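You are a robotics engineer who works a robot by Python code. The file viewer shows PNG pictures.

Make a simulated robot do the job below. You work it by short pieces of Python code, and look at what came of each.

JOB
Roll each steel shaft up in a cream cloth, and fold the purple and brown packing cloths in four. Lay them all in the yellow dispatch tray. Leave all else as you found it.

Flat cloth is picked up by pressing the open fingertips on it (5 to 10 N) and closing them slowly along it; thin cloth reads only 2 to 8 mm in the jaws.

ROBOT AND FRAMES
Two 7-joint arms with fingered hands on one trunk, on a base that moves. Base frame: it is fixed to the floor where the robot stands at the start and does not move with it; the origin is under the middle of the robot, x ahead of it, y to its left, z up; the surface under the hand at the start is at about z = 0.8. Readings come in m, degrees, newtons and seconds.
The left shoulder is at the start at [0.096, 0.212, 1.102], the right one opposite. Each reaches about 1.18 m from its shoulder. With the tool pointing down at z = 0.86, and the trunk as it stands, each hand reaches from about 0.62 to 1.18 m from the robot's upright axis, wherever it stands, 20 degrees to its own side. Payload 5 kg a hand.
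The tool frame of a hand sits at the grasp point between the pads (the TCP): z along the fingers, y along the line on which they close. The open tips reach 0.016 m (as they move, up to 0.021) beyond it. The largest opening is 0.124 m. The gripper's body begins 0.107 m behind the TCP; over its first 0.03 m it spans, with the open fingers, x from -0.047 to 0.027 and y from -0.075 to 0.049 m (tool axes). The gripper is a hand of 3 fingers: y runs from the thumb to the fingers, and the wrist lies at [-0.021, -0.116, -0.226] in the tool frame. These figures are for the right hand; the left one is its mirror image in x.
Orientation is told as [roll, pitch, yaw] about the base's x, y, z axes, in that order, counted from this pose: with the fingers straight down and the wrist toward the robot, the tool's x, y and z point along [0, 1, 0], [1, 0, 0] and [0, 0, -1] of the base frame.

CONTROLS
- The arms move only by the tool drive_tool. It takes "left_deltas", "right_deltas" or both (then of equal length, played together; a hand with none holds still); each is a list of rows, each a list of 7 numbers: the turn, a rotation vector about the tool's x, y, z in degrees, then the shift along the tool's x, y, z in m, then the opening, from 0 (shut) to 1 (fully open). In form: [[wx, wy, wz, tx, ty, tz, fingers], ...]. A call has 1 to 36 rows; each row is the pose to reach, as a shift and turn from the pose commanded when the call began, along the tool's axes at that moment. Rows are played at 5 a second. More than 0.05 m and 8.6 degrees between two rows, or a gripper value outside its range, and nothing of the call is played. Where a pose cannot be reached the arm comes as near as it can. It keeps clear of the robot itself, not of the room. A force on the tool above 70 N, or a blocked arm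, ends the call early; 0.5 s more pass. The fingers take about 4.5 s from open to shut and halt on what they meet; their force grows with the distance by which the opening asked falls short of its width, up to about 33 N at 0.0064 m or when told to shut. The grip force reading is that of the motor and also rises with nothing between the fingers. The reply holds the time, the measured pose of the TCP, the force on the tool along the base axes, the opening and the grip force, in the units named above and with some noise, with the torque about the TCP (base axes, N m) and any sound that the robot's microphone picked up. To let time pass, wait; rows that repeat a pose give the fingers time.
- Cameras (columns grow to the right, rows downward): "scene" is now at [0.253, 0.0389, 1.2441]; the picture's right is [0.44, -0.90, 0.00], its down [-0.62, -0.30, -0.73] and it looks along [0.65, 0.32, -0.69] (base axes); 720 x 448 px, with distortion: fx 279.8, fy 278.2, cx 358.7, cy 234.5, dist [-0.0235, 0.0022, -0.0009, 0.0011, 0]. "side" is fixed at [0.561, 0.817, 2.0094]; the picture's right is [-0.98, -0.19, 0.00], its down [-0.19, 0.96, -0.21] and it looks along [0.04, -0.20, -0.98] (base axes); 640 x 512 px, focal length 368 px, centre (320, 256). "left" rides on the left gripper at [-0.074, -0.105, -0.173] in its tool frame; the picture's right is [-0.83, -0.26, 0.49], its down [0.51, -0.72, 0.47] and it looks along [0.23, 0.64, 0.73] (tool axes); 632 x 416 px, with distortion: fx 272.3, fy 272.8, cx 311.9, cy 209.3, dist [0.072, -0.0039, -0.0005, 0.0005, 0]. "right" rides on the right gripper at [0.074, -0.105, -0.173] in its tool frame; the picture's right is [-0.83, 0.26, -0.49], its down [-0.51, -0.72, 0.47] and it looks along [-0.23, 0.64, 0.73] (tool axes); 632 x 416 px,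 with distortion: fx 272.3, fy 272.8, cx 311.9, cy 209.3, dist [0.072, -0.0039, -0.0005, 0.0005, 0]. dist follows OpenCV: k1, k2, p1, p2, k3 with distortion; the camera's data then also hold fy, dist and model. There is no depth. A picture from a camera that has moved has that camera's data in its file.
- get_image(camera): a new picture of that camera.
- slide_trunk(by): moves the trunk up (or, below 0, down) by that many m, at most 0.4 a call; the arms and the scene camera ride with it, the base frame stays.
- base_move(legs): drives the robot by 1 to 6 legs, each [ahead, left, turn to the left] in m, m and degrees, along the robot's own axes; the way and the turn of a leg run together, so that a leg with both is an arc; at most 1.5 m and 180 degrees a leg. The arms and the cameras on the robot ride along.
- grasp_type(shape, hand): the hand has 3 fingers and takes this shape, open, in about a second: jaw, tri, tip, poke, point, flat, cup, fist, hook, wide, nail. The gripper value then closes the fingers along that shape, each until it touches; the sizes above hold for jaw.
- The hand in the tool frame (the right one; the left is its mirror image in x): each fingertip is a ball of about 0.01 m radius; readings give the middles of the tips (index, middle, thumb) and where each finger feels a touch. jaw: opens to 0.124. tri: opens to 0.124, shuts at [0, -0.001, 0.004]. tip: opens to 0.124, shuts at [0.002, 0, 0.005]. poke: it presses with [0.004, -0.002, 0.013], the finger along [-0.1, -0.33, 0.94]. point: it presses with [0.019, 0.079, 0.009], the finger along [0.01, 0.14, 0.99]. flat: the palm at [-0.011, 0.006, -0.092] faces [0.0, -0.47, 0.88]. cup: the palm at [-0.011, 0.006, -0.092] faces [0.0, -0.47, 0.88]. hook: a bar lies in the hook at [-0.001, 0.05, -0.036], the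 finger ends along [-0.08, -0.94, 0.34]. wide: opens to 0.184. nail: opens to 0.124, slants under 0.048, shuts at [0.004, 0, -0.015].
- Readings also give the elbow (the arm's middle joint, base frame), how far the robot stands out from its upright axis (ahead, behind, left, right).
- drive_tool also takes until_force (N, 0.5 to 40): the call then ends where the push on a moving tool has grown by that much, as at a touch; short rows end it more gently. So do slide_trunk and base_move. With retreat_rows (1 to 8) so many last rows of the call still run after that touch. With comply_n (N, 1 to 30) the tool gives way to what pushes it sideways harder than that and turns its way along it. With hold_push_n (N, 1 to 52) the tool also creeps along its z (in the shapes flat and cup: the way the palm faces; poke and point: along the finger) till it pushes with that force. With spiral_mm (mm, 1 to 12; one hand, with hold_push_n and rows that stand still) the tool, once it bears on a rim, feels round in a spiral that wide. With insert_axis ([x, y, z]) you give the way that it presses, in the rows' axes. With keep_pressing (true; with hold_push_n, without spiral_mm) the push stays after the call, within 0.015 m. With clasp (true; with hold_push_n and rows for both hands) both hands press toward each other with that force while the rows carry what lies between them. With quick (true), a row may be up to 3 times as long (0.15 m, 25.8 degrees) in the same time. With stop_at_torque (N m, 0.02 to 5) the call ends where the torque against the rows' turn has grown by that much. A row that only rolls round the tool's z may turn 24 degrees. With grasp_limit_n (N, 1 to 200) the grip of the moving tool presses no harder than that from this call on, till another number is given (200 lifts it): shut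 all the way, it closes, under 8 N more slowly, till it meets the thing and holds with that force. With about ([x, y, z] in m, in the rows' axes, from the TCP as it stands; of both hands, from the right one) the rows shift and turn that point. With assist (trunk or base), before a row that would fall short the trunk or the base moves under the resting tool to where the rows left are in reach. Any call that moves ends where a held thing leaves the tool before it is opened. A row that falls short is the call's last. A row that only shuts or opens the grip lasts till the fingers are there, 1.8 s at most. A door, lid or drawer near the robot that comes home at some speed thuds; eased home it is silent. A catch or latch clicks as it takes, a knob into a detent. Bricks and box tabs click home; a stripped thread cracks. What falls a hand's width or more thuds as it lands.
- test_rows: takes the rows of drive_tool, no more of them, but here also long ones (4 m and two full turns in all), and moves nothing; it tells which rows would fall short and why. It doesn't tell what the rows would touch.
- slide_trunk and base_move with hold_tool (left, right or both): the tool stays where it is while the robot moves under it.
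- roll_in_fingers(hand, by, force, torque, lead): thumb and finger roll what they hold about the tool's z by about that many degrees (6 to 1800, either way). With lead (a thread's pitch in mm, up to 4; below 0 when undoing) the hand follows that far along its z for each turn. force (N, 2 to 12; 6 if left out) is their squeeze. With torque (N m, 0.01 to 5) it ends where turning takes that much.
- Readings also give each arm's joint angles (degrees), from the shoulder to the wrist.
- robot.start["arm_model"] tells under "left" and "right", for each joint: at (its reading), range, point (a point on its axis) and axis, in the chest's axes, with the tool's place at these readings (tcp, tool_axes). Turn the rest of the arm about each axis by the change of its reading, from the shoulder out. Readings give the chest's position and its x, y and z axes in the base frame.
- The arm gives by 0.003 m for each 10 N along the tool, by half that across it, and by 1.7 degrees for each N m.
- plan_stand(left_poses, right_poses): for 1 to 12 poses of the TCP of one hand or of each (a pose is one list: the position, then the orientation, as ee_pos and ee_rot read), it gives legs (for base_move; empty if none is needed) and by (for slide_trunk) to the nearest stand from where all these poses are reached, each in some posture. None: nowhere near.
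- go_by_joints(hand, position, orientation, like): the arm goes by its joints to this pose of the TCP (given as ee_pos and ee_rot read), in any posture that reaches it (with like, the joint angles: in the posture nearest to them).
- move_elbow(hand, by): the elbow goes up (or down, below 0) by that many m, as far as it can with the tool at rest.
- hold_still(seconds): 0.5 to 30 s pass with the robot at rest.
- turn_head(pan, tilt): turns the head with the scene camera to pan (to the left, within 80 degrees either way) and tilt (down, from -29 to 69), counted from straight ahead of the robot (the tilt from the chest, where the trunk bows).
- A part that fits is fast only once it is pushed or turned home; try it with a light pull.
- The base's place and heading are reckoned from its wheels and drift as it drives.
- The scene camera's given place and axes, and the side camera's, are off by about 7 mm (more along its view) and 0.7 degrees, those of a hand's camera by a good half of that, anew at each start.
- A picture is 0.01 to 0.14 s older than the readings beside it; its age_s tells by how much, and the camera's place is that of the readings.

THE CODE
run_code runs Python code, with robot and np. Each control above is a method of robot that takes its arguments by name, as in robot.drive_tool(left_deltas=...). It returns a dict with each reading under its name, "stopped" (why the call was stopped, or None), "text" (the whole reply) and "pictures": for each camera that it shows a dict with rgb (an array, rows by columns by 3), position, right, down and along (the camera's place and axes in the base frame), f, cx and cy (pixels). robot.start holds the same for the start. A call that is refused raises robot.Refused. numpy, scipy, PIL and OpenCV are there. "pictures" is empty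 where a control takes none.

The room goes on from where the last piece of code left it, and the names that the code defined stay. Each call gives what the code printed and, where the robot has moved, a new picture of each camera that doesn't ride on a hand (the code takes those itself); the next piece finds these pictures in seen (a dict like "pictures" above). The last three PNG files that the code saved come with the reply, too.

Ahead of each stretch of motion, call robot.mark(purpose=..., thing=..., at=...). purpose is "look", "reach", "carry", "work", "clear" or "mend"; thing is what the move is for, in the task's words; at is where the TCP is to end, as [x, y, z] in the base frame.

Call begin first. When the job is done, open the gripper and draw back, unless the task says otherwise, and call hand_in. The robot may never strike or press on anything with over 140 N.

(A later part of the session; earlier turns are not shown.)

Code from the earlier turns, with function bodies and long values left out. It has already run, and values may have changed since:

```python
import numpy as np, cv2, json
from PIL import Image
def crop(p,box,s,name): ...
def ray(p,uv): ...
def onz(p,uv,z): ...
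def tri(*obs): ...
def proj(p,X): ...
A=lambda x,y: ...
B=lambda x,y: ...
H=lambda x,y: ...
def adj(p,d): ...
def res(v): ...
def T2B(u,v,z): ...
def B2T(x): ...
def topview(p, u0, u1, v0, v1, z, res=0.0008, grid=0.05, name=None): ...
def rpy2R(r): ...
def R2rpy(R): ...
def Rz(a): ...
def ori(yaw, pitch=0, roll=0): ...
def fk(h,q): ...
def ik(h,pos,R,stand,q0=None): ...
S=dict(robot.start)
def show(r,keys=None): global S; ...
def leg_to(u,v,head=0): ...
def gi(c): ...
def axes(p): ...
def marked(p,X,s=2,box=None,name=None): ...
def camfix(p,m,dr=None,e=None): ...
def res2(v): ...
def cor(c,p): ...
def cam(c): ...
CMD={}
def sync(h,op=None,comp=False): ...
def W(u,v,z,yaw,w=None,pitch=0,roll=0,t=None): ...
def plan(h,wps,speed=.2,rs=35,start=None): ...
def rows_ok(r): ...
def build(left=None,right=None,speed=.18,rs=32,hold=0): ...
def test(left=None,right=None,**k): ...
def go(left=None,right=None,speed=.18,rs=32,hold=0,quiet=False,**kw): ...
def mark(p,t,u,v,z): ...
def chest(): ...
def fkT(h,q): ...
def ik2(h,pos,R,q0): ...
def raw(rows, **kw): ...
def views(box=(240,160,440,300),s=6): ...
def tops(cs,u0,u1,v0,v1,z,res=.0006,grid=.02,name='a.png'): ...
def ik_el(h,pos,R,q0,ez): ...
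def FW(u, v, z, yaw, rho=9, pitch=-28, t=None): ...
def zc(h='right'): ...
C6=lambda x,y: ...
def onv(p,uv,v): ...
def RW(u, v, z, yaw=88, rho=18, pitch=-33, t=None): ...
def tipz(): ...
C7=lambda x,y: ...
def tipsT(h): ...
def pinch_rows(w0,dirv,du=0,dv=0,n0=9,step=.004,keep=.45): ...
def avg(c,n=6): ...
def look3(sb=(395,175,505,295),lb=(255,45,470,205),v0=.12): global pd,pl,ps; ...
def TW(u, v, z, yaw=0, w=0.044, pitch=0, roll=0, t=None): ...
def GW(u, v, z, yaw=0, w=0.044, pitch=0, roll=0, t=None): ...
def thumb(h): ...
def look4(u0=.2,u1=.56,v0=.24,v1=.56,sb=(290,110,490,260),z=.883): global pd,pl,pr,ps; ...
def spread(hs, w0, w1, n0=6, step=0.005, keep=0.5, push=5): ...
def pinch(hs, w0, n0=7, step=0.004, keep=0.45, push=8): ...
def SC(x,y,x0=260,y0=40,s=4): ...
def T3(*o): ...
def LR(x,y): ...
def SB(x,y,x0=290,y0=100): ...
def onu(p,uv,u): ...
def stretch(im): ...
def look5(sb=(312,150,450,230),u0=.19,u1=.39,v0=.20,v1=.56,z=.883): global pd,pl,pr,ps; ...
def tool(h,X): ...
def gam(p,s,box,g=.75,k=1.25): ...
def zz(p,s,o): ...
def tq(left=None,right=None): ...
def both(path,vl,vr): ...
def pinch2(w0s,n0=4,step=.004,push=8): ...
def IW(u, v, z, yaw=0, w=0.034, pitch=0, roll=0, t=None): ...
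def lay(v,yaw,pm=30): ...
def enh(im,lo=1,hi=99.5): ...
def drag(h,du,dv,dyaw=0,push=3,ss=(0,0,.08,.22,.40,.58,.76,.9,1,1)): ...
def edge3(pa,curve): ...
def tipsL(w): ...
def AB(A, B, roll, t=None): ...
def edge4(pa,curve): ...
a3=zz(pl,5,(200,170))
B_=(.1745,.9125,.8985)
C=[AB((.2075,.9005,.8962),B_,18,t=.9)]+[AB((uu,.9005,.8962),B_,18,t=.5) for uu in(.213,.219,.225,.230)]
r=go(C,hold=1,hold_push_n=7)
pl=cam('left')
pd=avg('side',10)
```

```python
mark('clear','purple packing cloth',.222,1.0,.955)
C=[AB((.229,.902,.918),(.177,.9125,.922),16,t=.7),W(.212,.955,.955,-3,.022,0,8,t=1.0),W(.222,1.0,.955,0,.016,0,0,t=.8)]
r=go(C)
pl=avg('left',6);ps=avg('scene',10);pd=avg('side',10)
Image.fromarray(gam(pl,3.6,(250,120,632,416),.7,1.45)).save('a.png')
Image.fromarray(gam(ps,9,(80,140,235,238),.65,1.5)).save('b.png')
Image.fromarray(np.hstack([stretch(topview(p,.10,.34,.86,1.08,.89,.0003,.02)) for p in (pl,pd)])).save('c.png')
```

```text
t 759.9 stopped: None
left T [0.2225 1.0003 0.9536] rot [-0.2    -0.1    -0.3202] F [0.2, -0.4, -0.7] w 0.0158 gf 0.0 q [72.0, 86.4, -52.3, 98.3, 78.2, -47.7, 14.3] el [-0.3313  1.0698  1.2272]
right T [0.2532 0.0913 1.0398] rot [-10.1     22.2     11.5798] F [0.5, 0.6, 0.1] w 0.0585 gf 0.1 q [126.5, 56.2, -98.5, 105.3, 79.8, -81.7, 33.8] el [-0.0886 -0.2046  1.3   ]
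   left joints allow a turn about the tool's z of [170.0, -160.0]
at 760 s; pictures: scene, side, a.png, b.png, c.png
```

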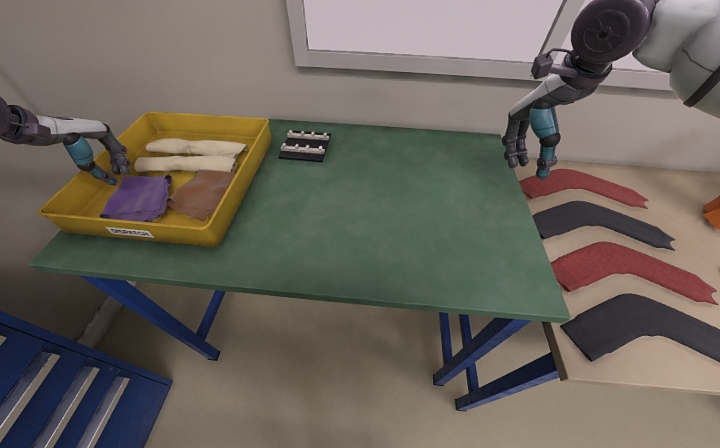

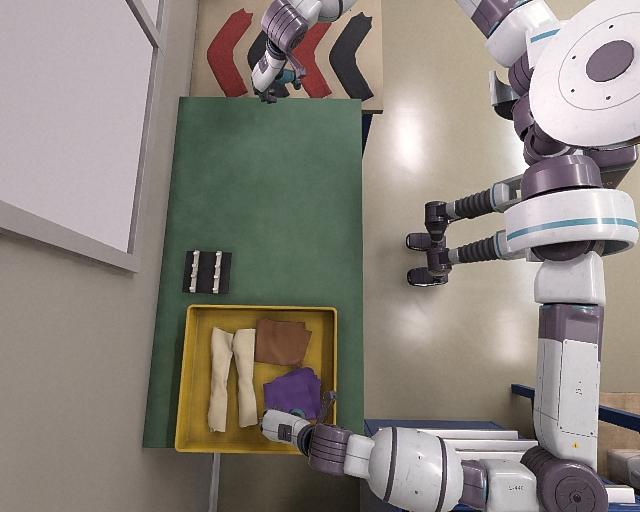

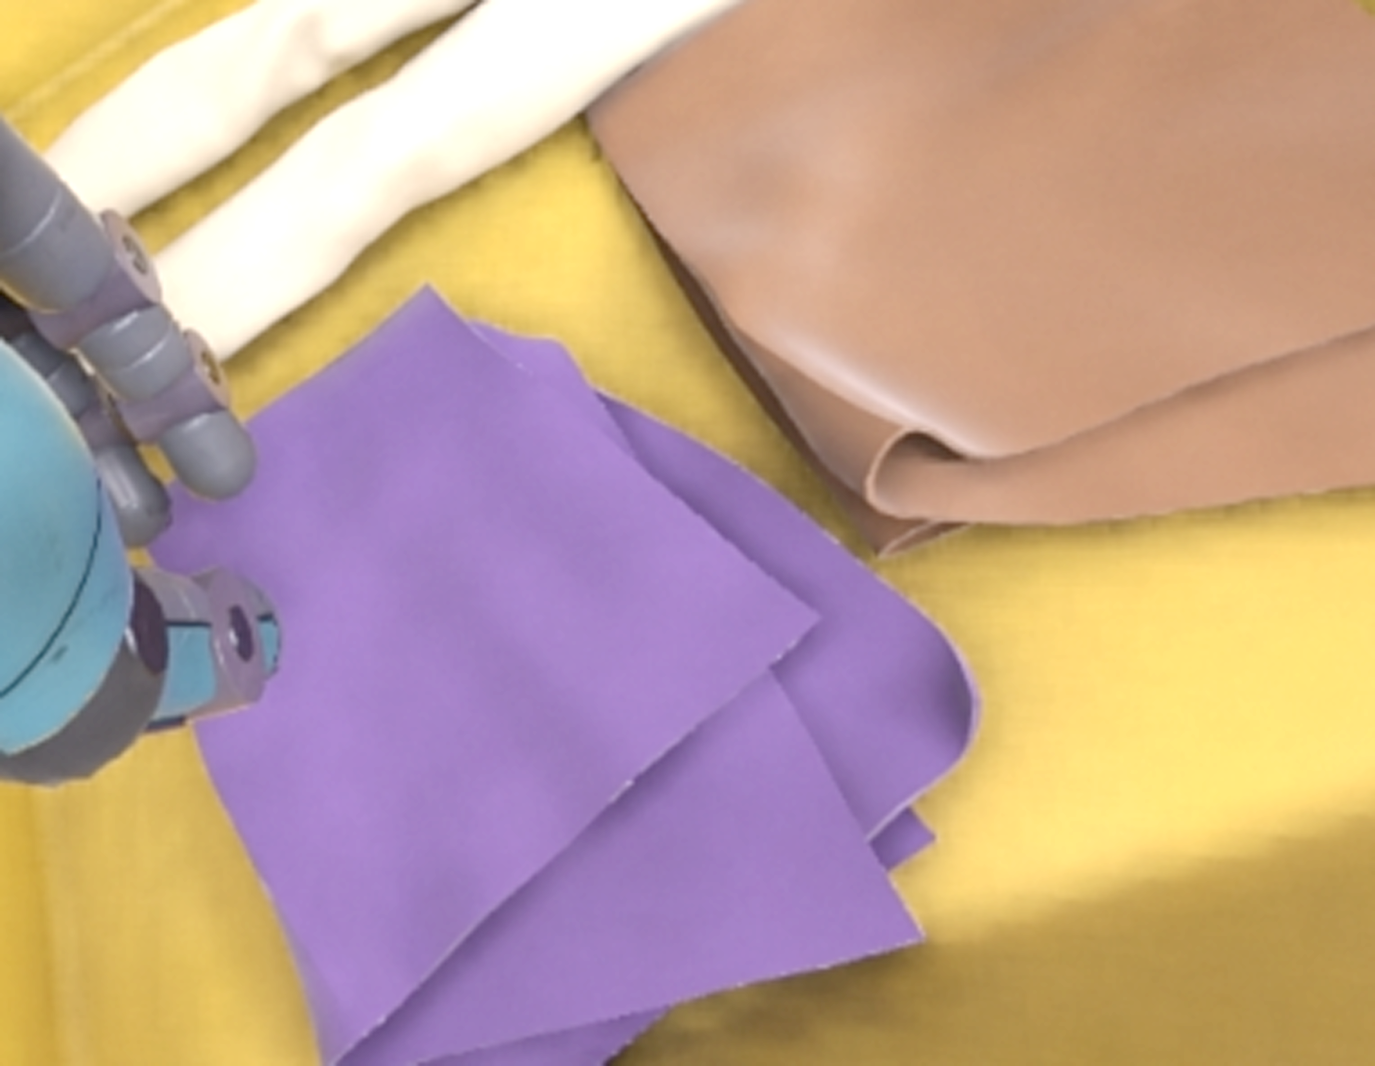

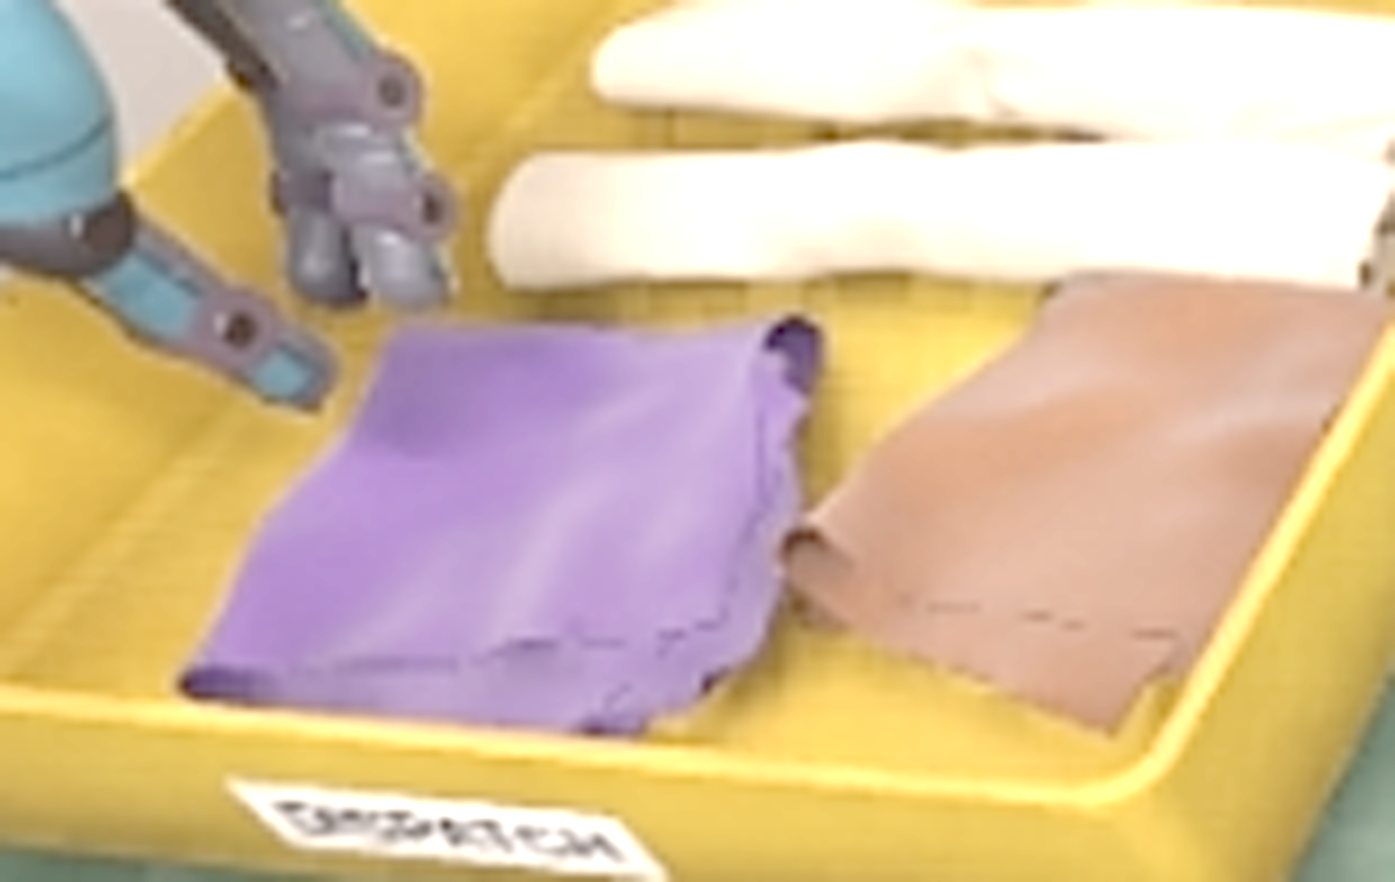

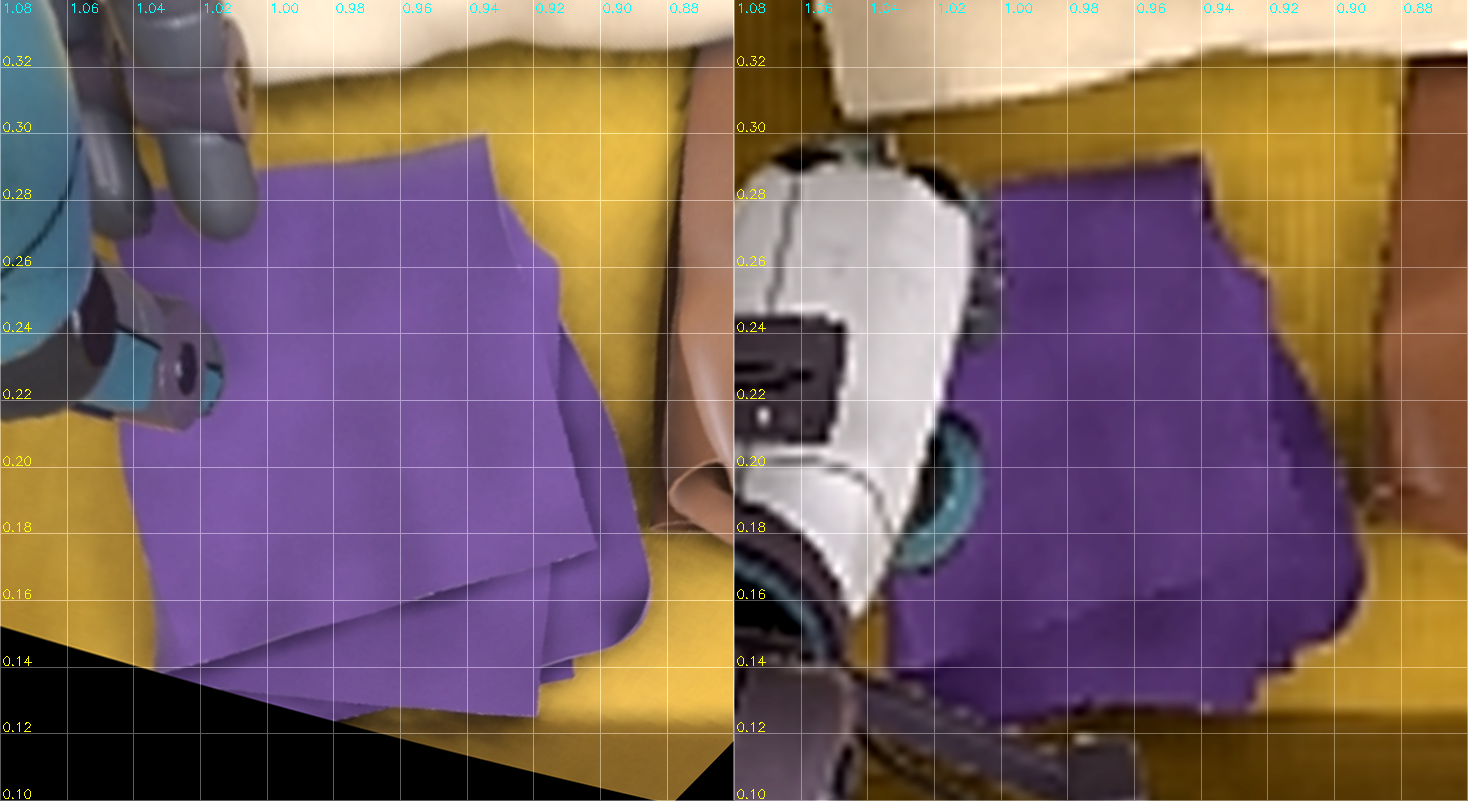

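```python
mark('mend','purple packing cloth',.245,.985,.902)
r=go([W(.226,.988,.922,0,.014,0,0,t=.7)],quiet=True)
r=go([W(.226,.988,.895,0,.014,0,0,t=1.1)],until_force=3,quiet=True)
print(tipsT('left'))
r=drag('left',.020,-.003,-8,push=3.5)
C=[W(.245,.987,.925,-8,.014,0,0,t=.6),W(.225,1.03,.955,-6,.016,-6,0,t=1.0)]
mark('work','purple packing cloth',.20,1.045,.915)
r=go(C)
pl=avg('left',8);ps=avg('scene',12);pd=avg('side',10)
Image.fromarray(gam(pl,3.6,(250,120,632,416),.7,1.45)).save('a.png')
Image.fromarray(gam(ps,9,(80,140,235,238),.65,1.5)).save('b.png')
Image.fromarray(np.hstack([stretch(topview(p,.10,.34,.86,1.08,.895,.0003,.02)) for p in (pl,pd)])).save('c.png')
```

```text
[[0.2428 0.9803 0.8959]
 [0.2421 1.0041 0.896 ]
 [0.2083 0.9885 0.8965]]
t 765.2 stopped: None
left T [0.2456 0.985  0.8989] rot [ 0.1     0.     -8.1202] F [-0.6, -0.8, 3.5] w 0.0088 gf 0.8 q [69.7, 81.0, -52.6, 93.1, 81.3, -44.7, 2.6] el [-0.3012  1.0623  1.1921]
right T [0.2528 0.0908 1.0398] rot [-10.1     22.2     11.5798] F [0.3, 0.4, 0.4] w 0.0585 gf 0.1 q [126.5, 56.2, -98.5, 105.3, 79.8, -81.7, 33.8] el [-0.0886 -0.2046  1.3   ]
   left joints allow a turn about the tool's z of [160.0, -170.0]
t 767.3 stopped: None
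left T [0.2255 1.0295 0.9532] rot [-0.2    -5.9    -6.1202] F [0.2, -0.5, -0.6] w 0.0185 gf 0.1 q [67.7, 88.8, -51.1, 94.8, 89.2, -37.8, -1.0] el [-0.3462  1.0725  1.2382]
right T [0.2528 0.0909 1.0398] rot [-10.1     22.2     11.5798] F [0.1, 0.1, 0.0] w 0.0585 gf 0.1 q [126.5, 56.2, -98.5, 105.3, 79.8, -81.7, 33.8] el [-0.0886 -0.2046  1.3   ]
   left joints allow a turn about the tool's z of [160.0, -170.0]
at 767 s; pictures: scene, side, a.png, b.png, c.png
```

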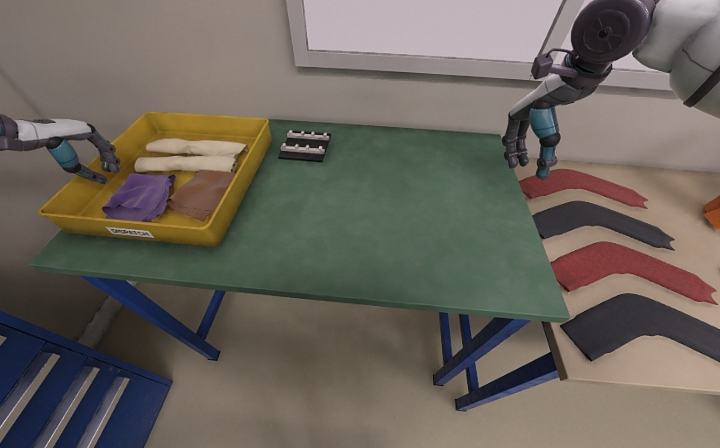

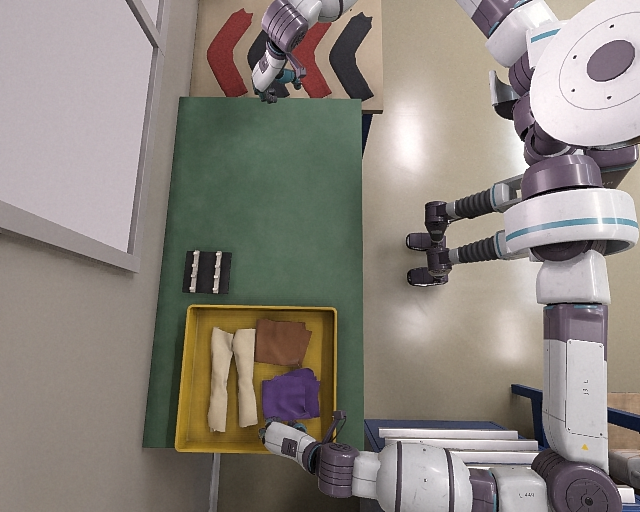

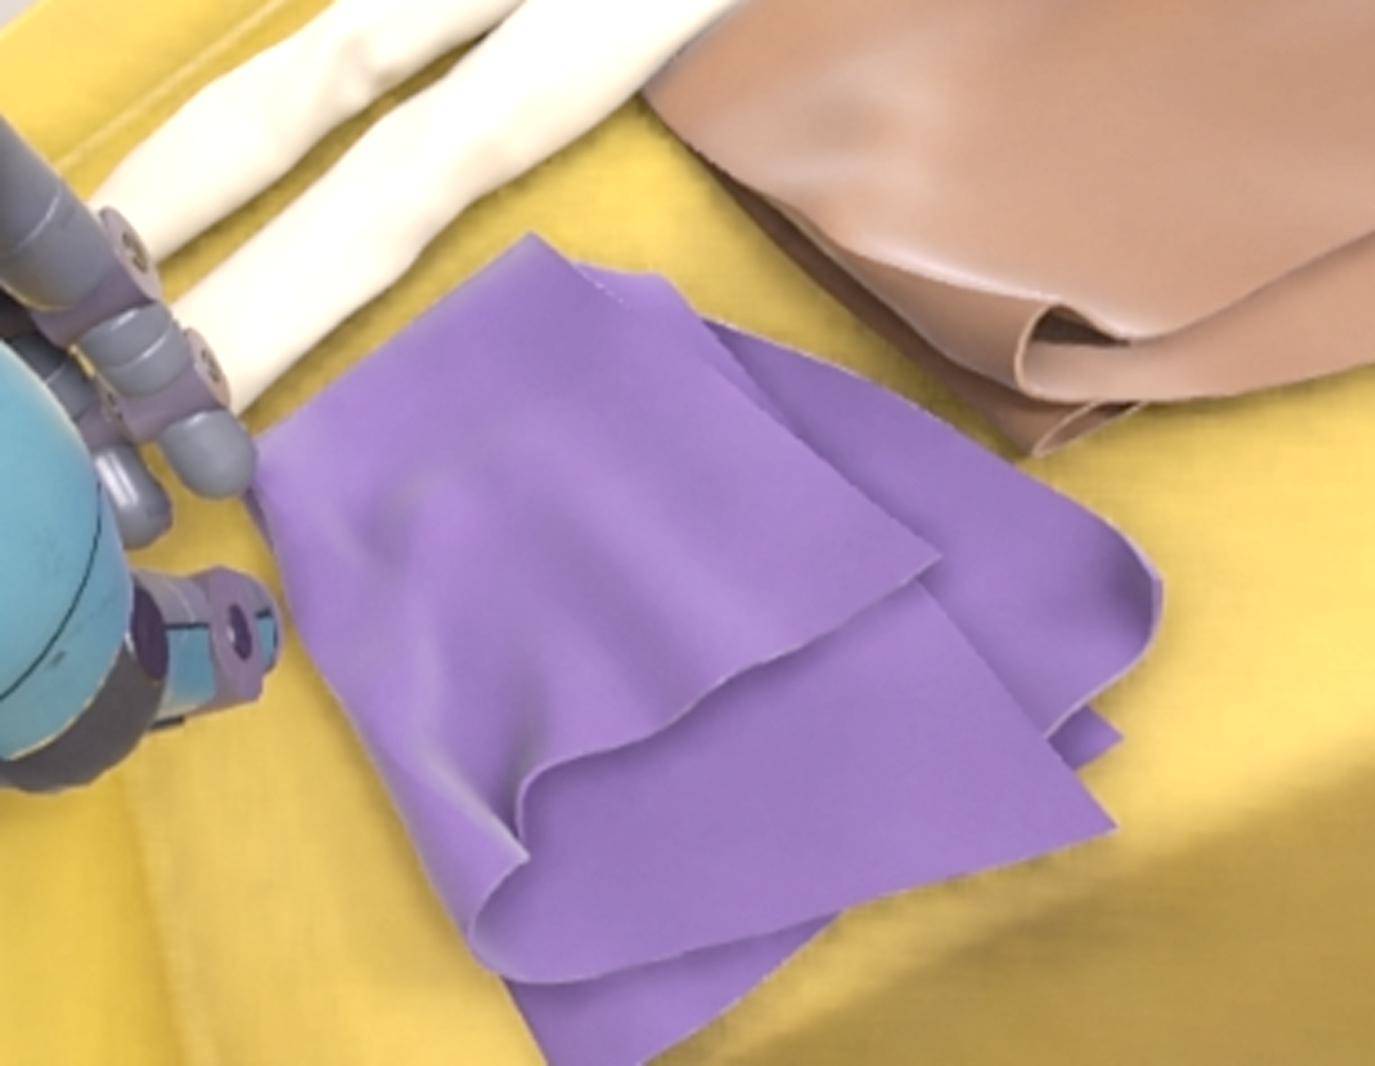

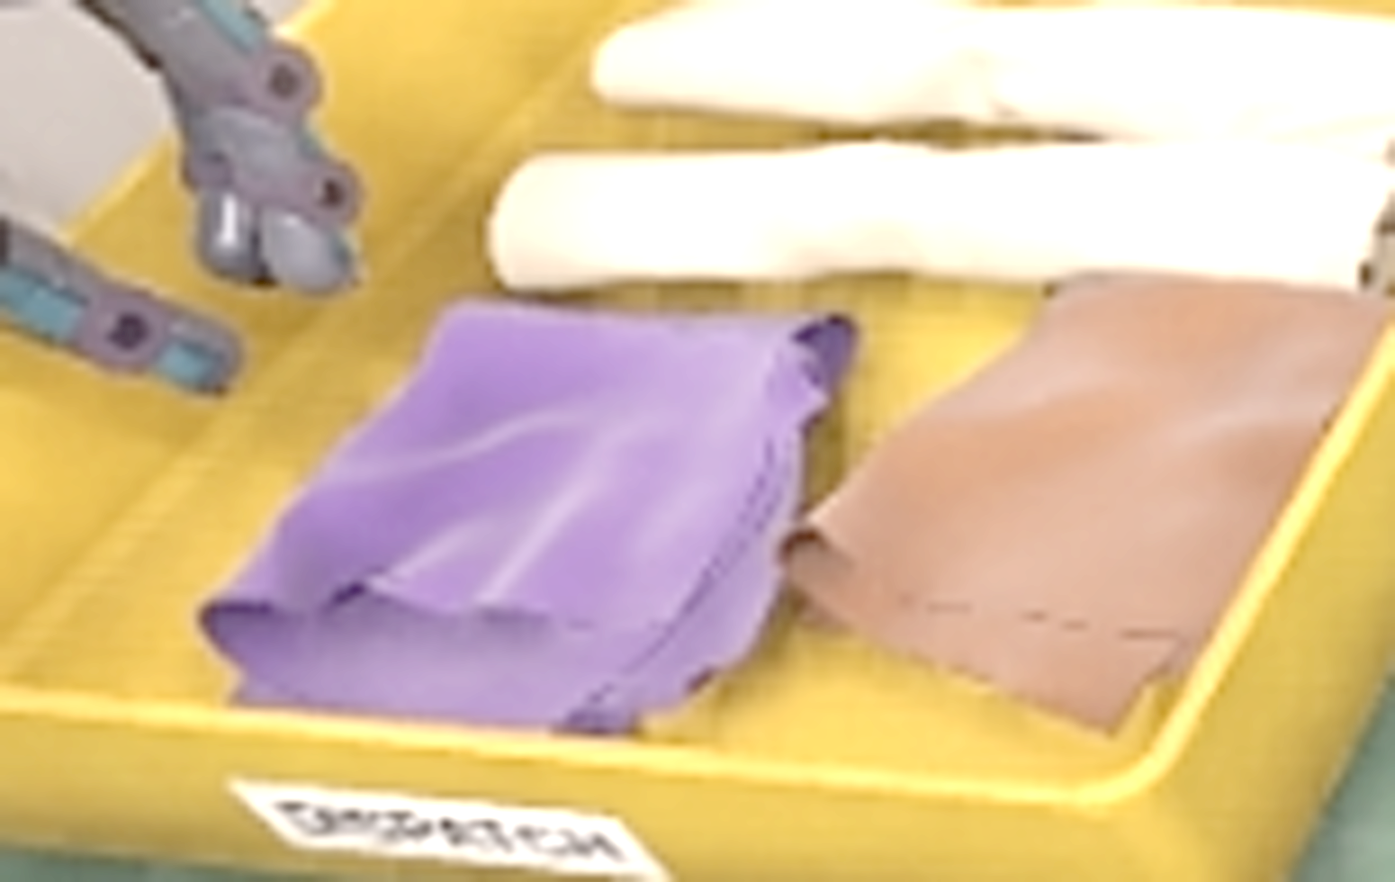

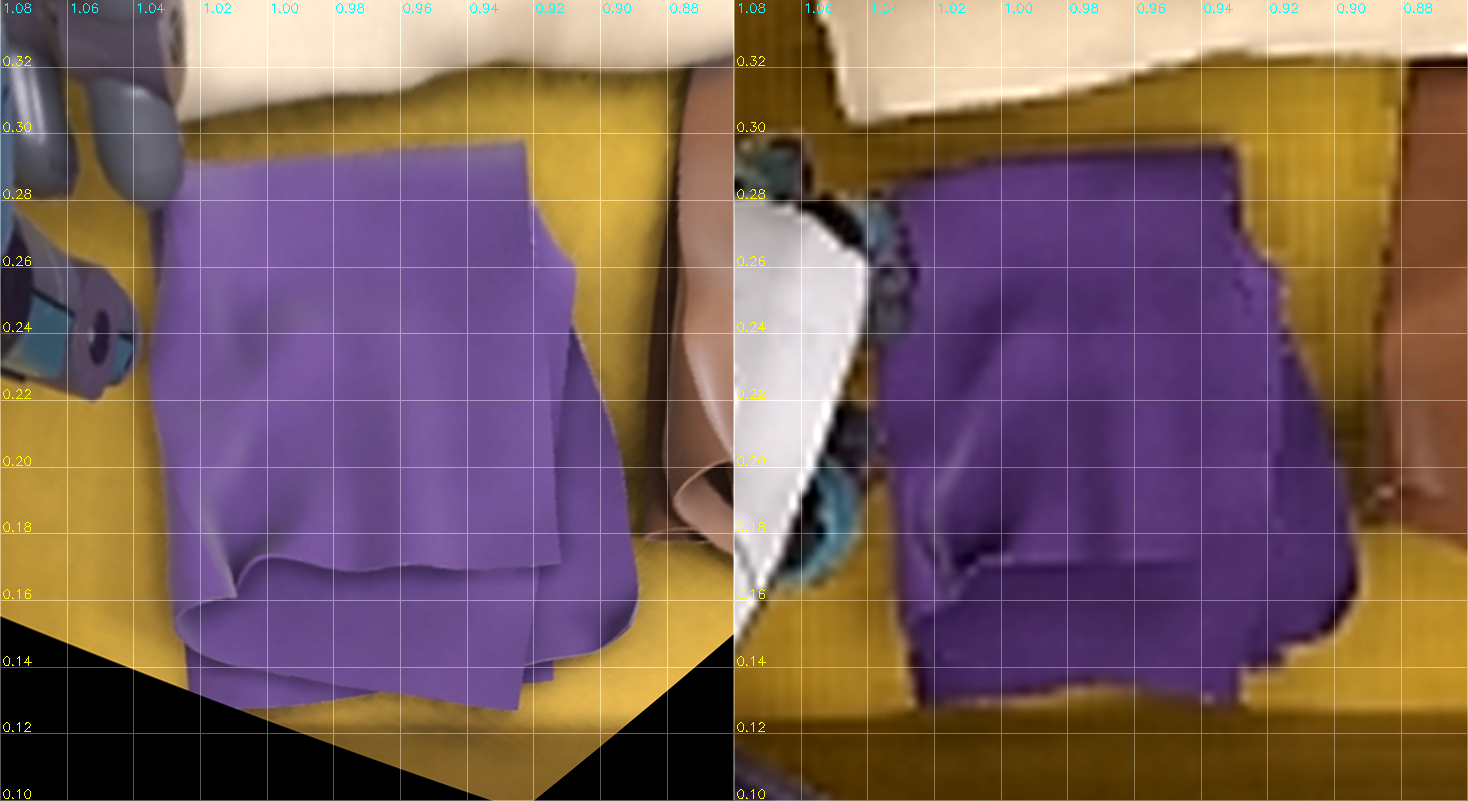

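```python
a=zz(pl,3.6,(250,120));b=zz(ps,9,(80,140))
print('ref brown low corner (floor)',end=' ');T3(a(1035,455),b(805,622))
print('brown loop top',end=' ');T3(a(1055,305),b(800,530))
print('purple loop top',end=' ');T3(a(500,885),b(225,600))
print('purple wave',end=' ');T3(a(525,830),b(365,585))
print('purple crest',end=' ');T3(a(530,235),b(840,315))
for nm,q,z in(('L4',(940,555),.896),('L3',(1116,827),.888),('L1',(1122,738),.887),('L2',(1160,600),.9)):print(nm,B2T(onz(pl,a(*q)[1],z)))
Image.fromarray(stretch(topview(pd,.12,.34,.73,1.07,.892,.00025,.02))).save('c.png')
```

```text
ref brown low corner (floor) [0.1792 0.8865 0.8952] [0.0007 0.0007]
brown loop top [0.187  0.8754 0.9247] [0.0003 0.0003]
purple loop top [0.1491 1.0115 0.9243] [0.0021 0.0021]
purple wave [0.1668 1.0036 0.9052] [0.0049 0.0049]
purple crest [0.2864 0.9262 0.908 ] [0.0011 0.0011]
L4 [0.1711 0.9123 0.896 ]
L3 [0.1281 0.9236 0.888 ]
L1 [0.1376 0.9124 0.887 ]
L2 [0.1487 0.8953 0.9   ]
at 767 s; pictures: c.png
```

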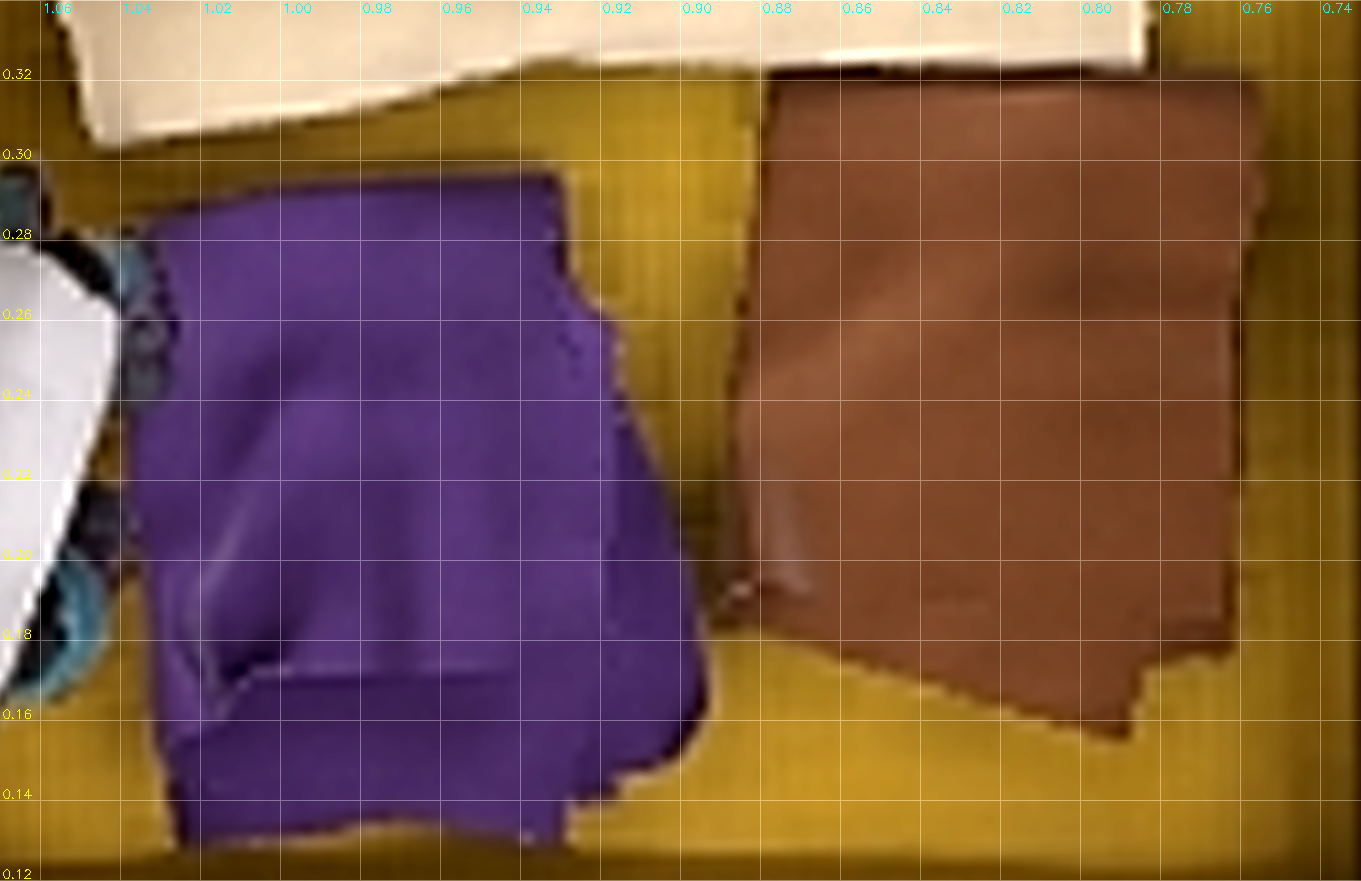

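```python
mark('work','purple packing cloth',.20,1.033,.915)
C=[TW(.194,1.0,.932,-4,.018,-12,0,t=.7),TW(.190,.990,.907,-3,.018,-14,0,t=.7),TW(.187,1.012,.907,-3,.018,-14,0,t=.8),TW(.183,1.034,.911,-3,.018,-14,0,t=.8),TW(.190,1.036,.95,-5,.018,-9,0,t=.8)]
print(tq(C))
r=go(C)
pl=avg('left',8);ps=avg('scene',12);pd=avg('side',10)
Image.fromarray(gam(pl,3.6,(250,120,632,416),.7,1.45)).save('a.png')
Image.fromarray(gam(ps,9,(80,140,235,238),.65,1.5)).save('b.png')
Image.fromarray(np.hstack([stretch(topview(p,.10,.34,.86,1.08,.895,.0003,.02)) for p in (pl,pd)])).save('c.png')
```

```text
19 every row is in reach
t 771.6 stopped: None
left T [0.2088 1.0343 0.9544] rot [-0.2    -9.     -5.3202] F [-0.1, -0.4, -0.7] w 0.0203 gf 0.0 q [63.8, 92.9, -51.1, 97.7, 91.0, -30.4, -0.4] el [-0.3683  1.0734  1.263 ]
right T [0.2533 0.0912 1.0396] rot [-10.1     22.2     11.5798] F [0.5, 0.3, -0.2] w 0.0585 gf 0.1 q [126.5, 56.2, -98.5, 105.3, 79.8, -81.7, 33.8] el [-0.0886 -0.2046  1.3   ]
   left joints allow a turn about the tool's z of [170.0, 0.0]
at 772 s; pictures: scene, side, a.png, b.png, c.png
```

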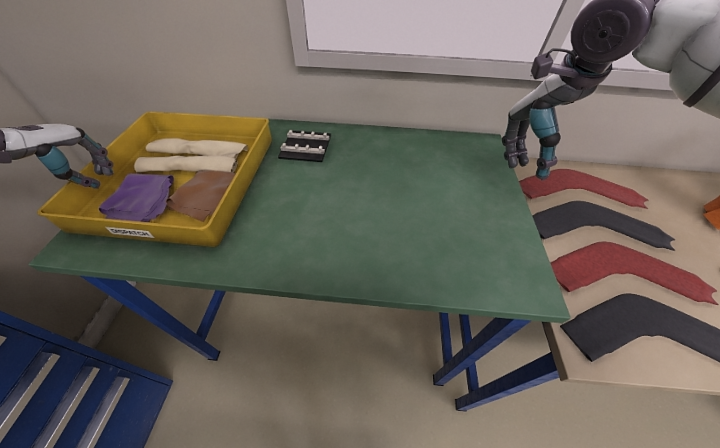

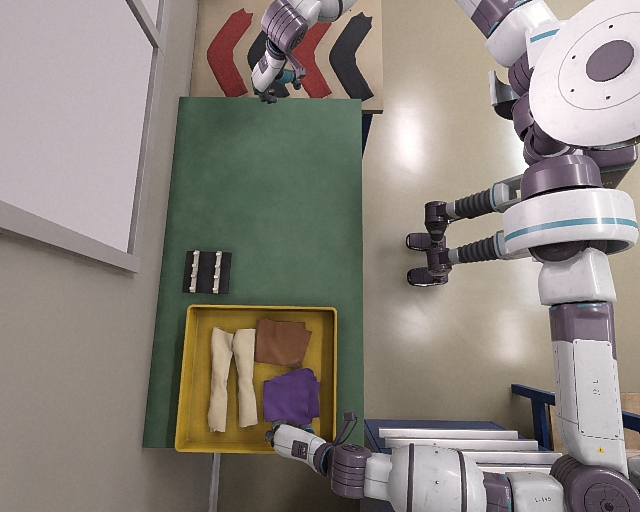

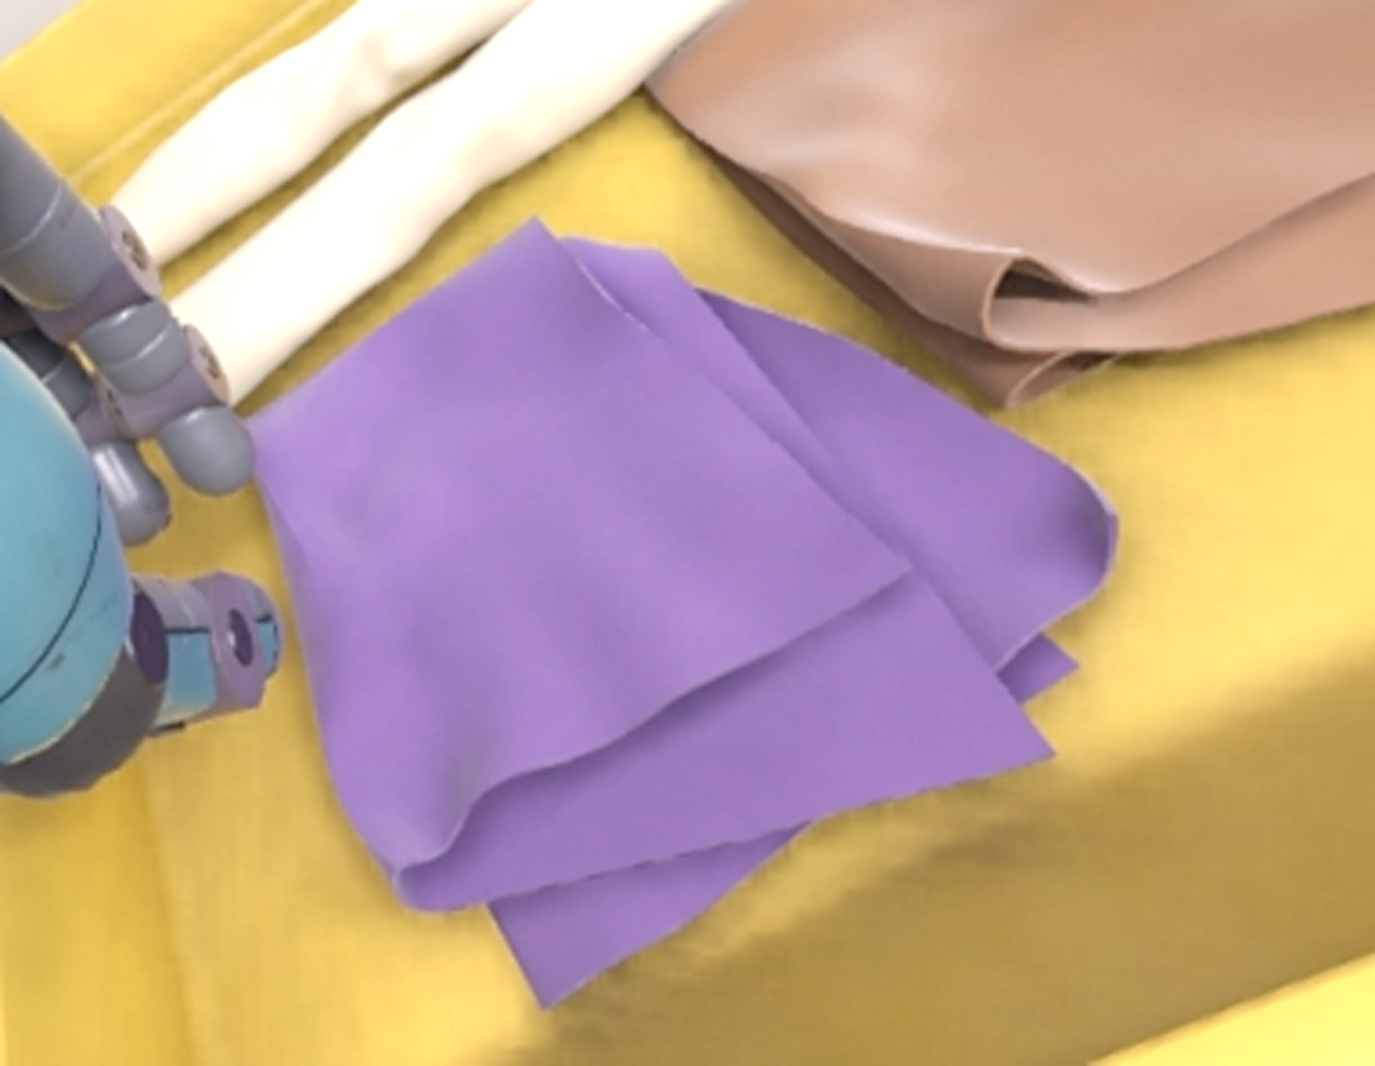

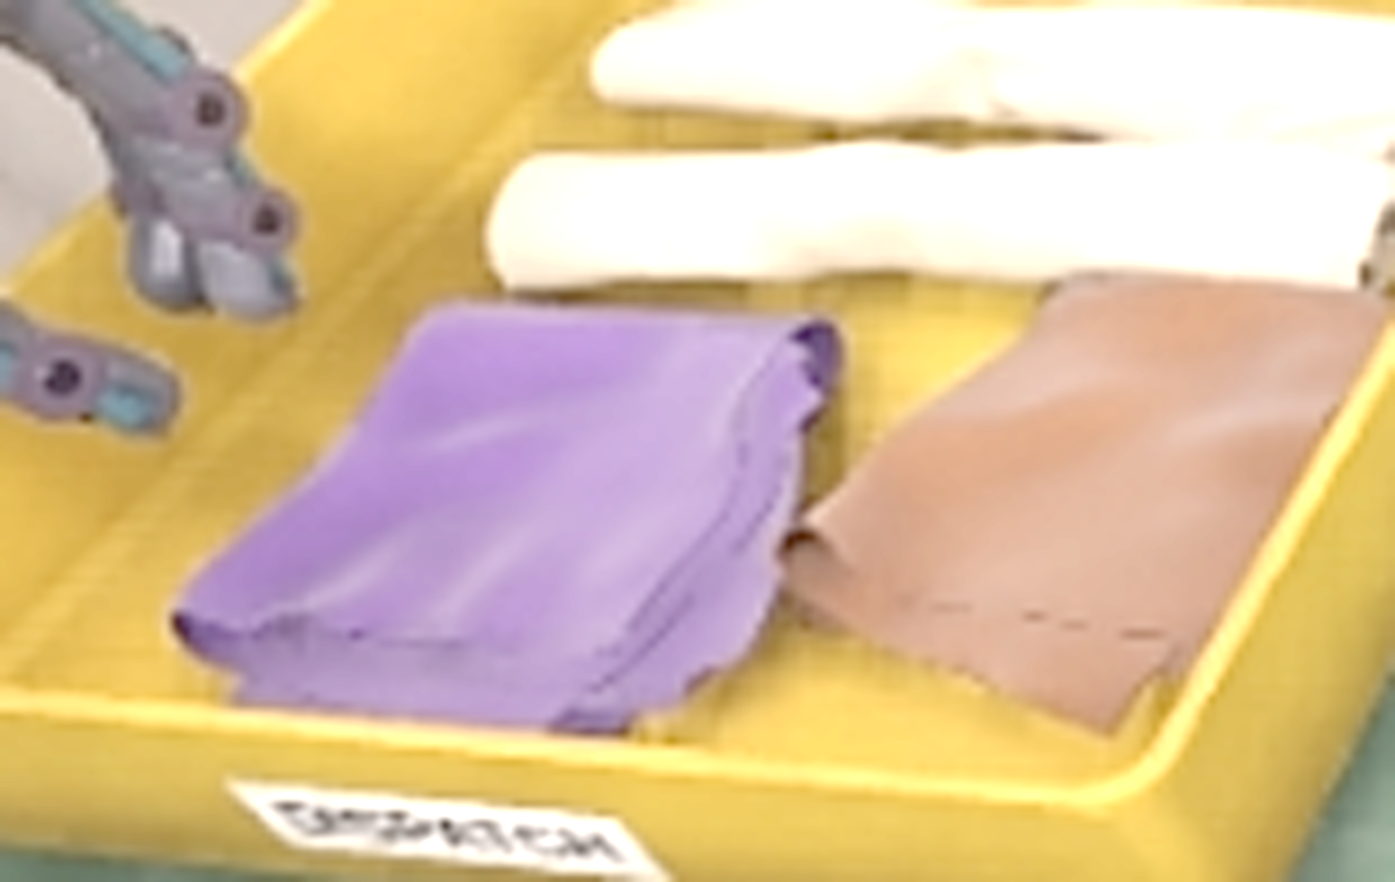

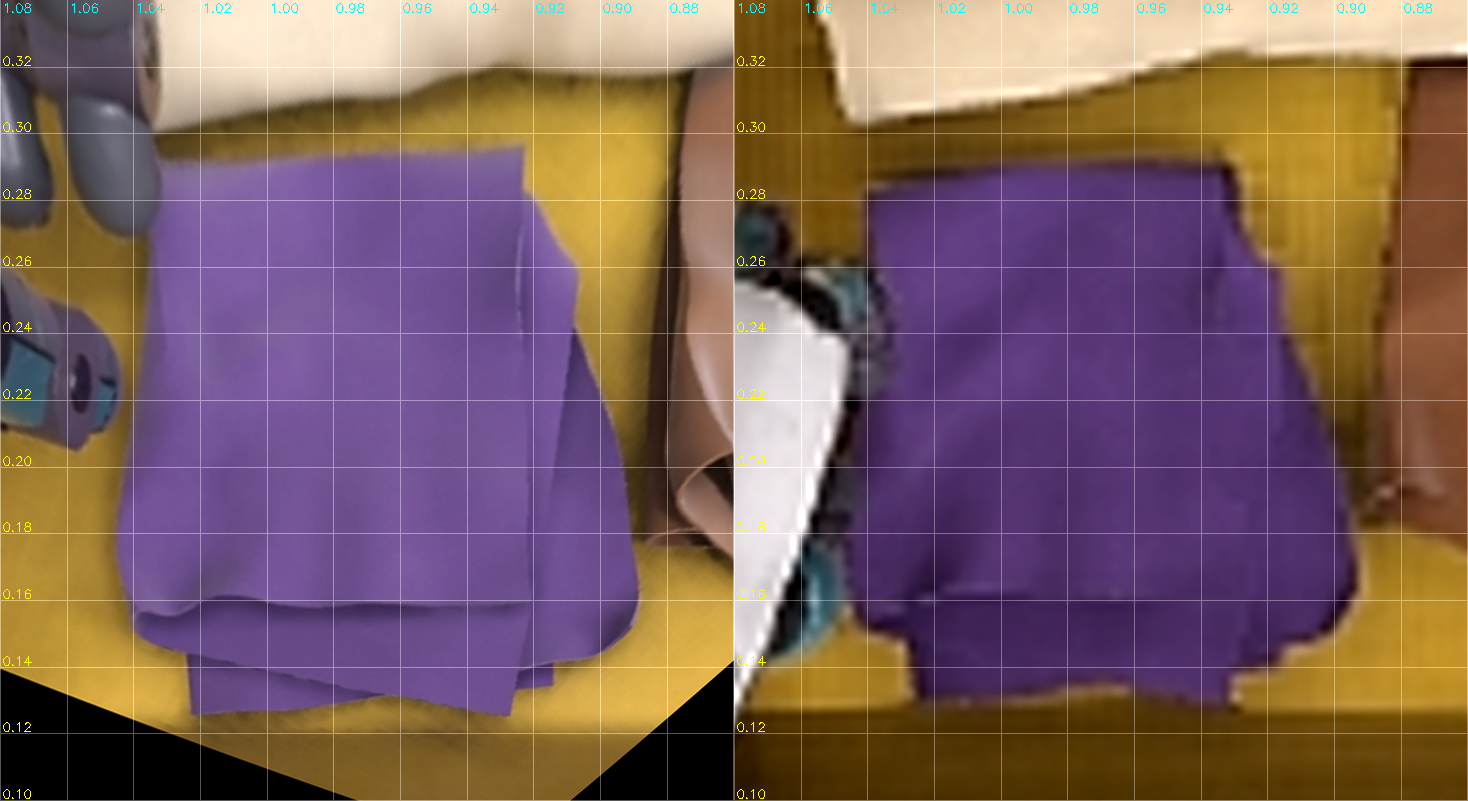

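```python
mark('work','brown packing cloth',.228,.886,.915)
C=[TW(.208,.93,.955,-5,.018,-10,0,t=1.0),TW(.216,.856,.935,-5,.018,-13,0,t=.9),TW(.215,.848,.907,-5,.018,-14,0,t=.7),TW(.212,.867,.907,-5,.018,-14,0,t=.8),TW(.208,.886,.911,-5,.018,-14,0,t=.8),TW(.214,.890,.95,-5,.018,-9,0,t=.8)]
print(tq(C))
r=go(C)
pl=avg('left',8);ps=avg('scene',12);pd=avg('side',10)
Image.fromarray(gam(pl,3.6,(250,120,632,416),.7,1.45)).save('a.png')
Image.fromarray(gam(ps,9,(90,140,245,238),.65,1.5)).save('b.png')
Image.fromarray(np.hstack([stretch(topview(p,.12,.36,.72,.94,.895,.0003,.02)) for p in (pl,pd)])).save('c.png')
```

```text
25 every row is in reach
t 777.0 stopped: None
left T [0.2326 0.8884 0.9541] rot [-0.3    -9.2    -5.4202] F [0.0, -0.4, -0.9] w 0.0203 gf 0.1 q [67.8, 85.7, -50.8, 110.8, 63.2, -39.7, 29.2] el [-0.3295  1.0695  1.2189]
right T [0.2533 0.091  1.0395] rot [-10.1     22.2     11.5798] F [0.6, 0.1, 0.3] w 0.0585 gf 0.1 q [126.6, 56.2, -98.5, 105.3, 79.8, -81.8, 33.7] el [-0.0886 -0.2046  1.299 ]
   left joints allow a turn about the tool's z of [190.0, -140.0]
at 777 s; pictures: scene, side, a.png, b.png, c.png
```

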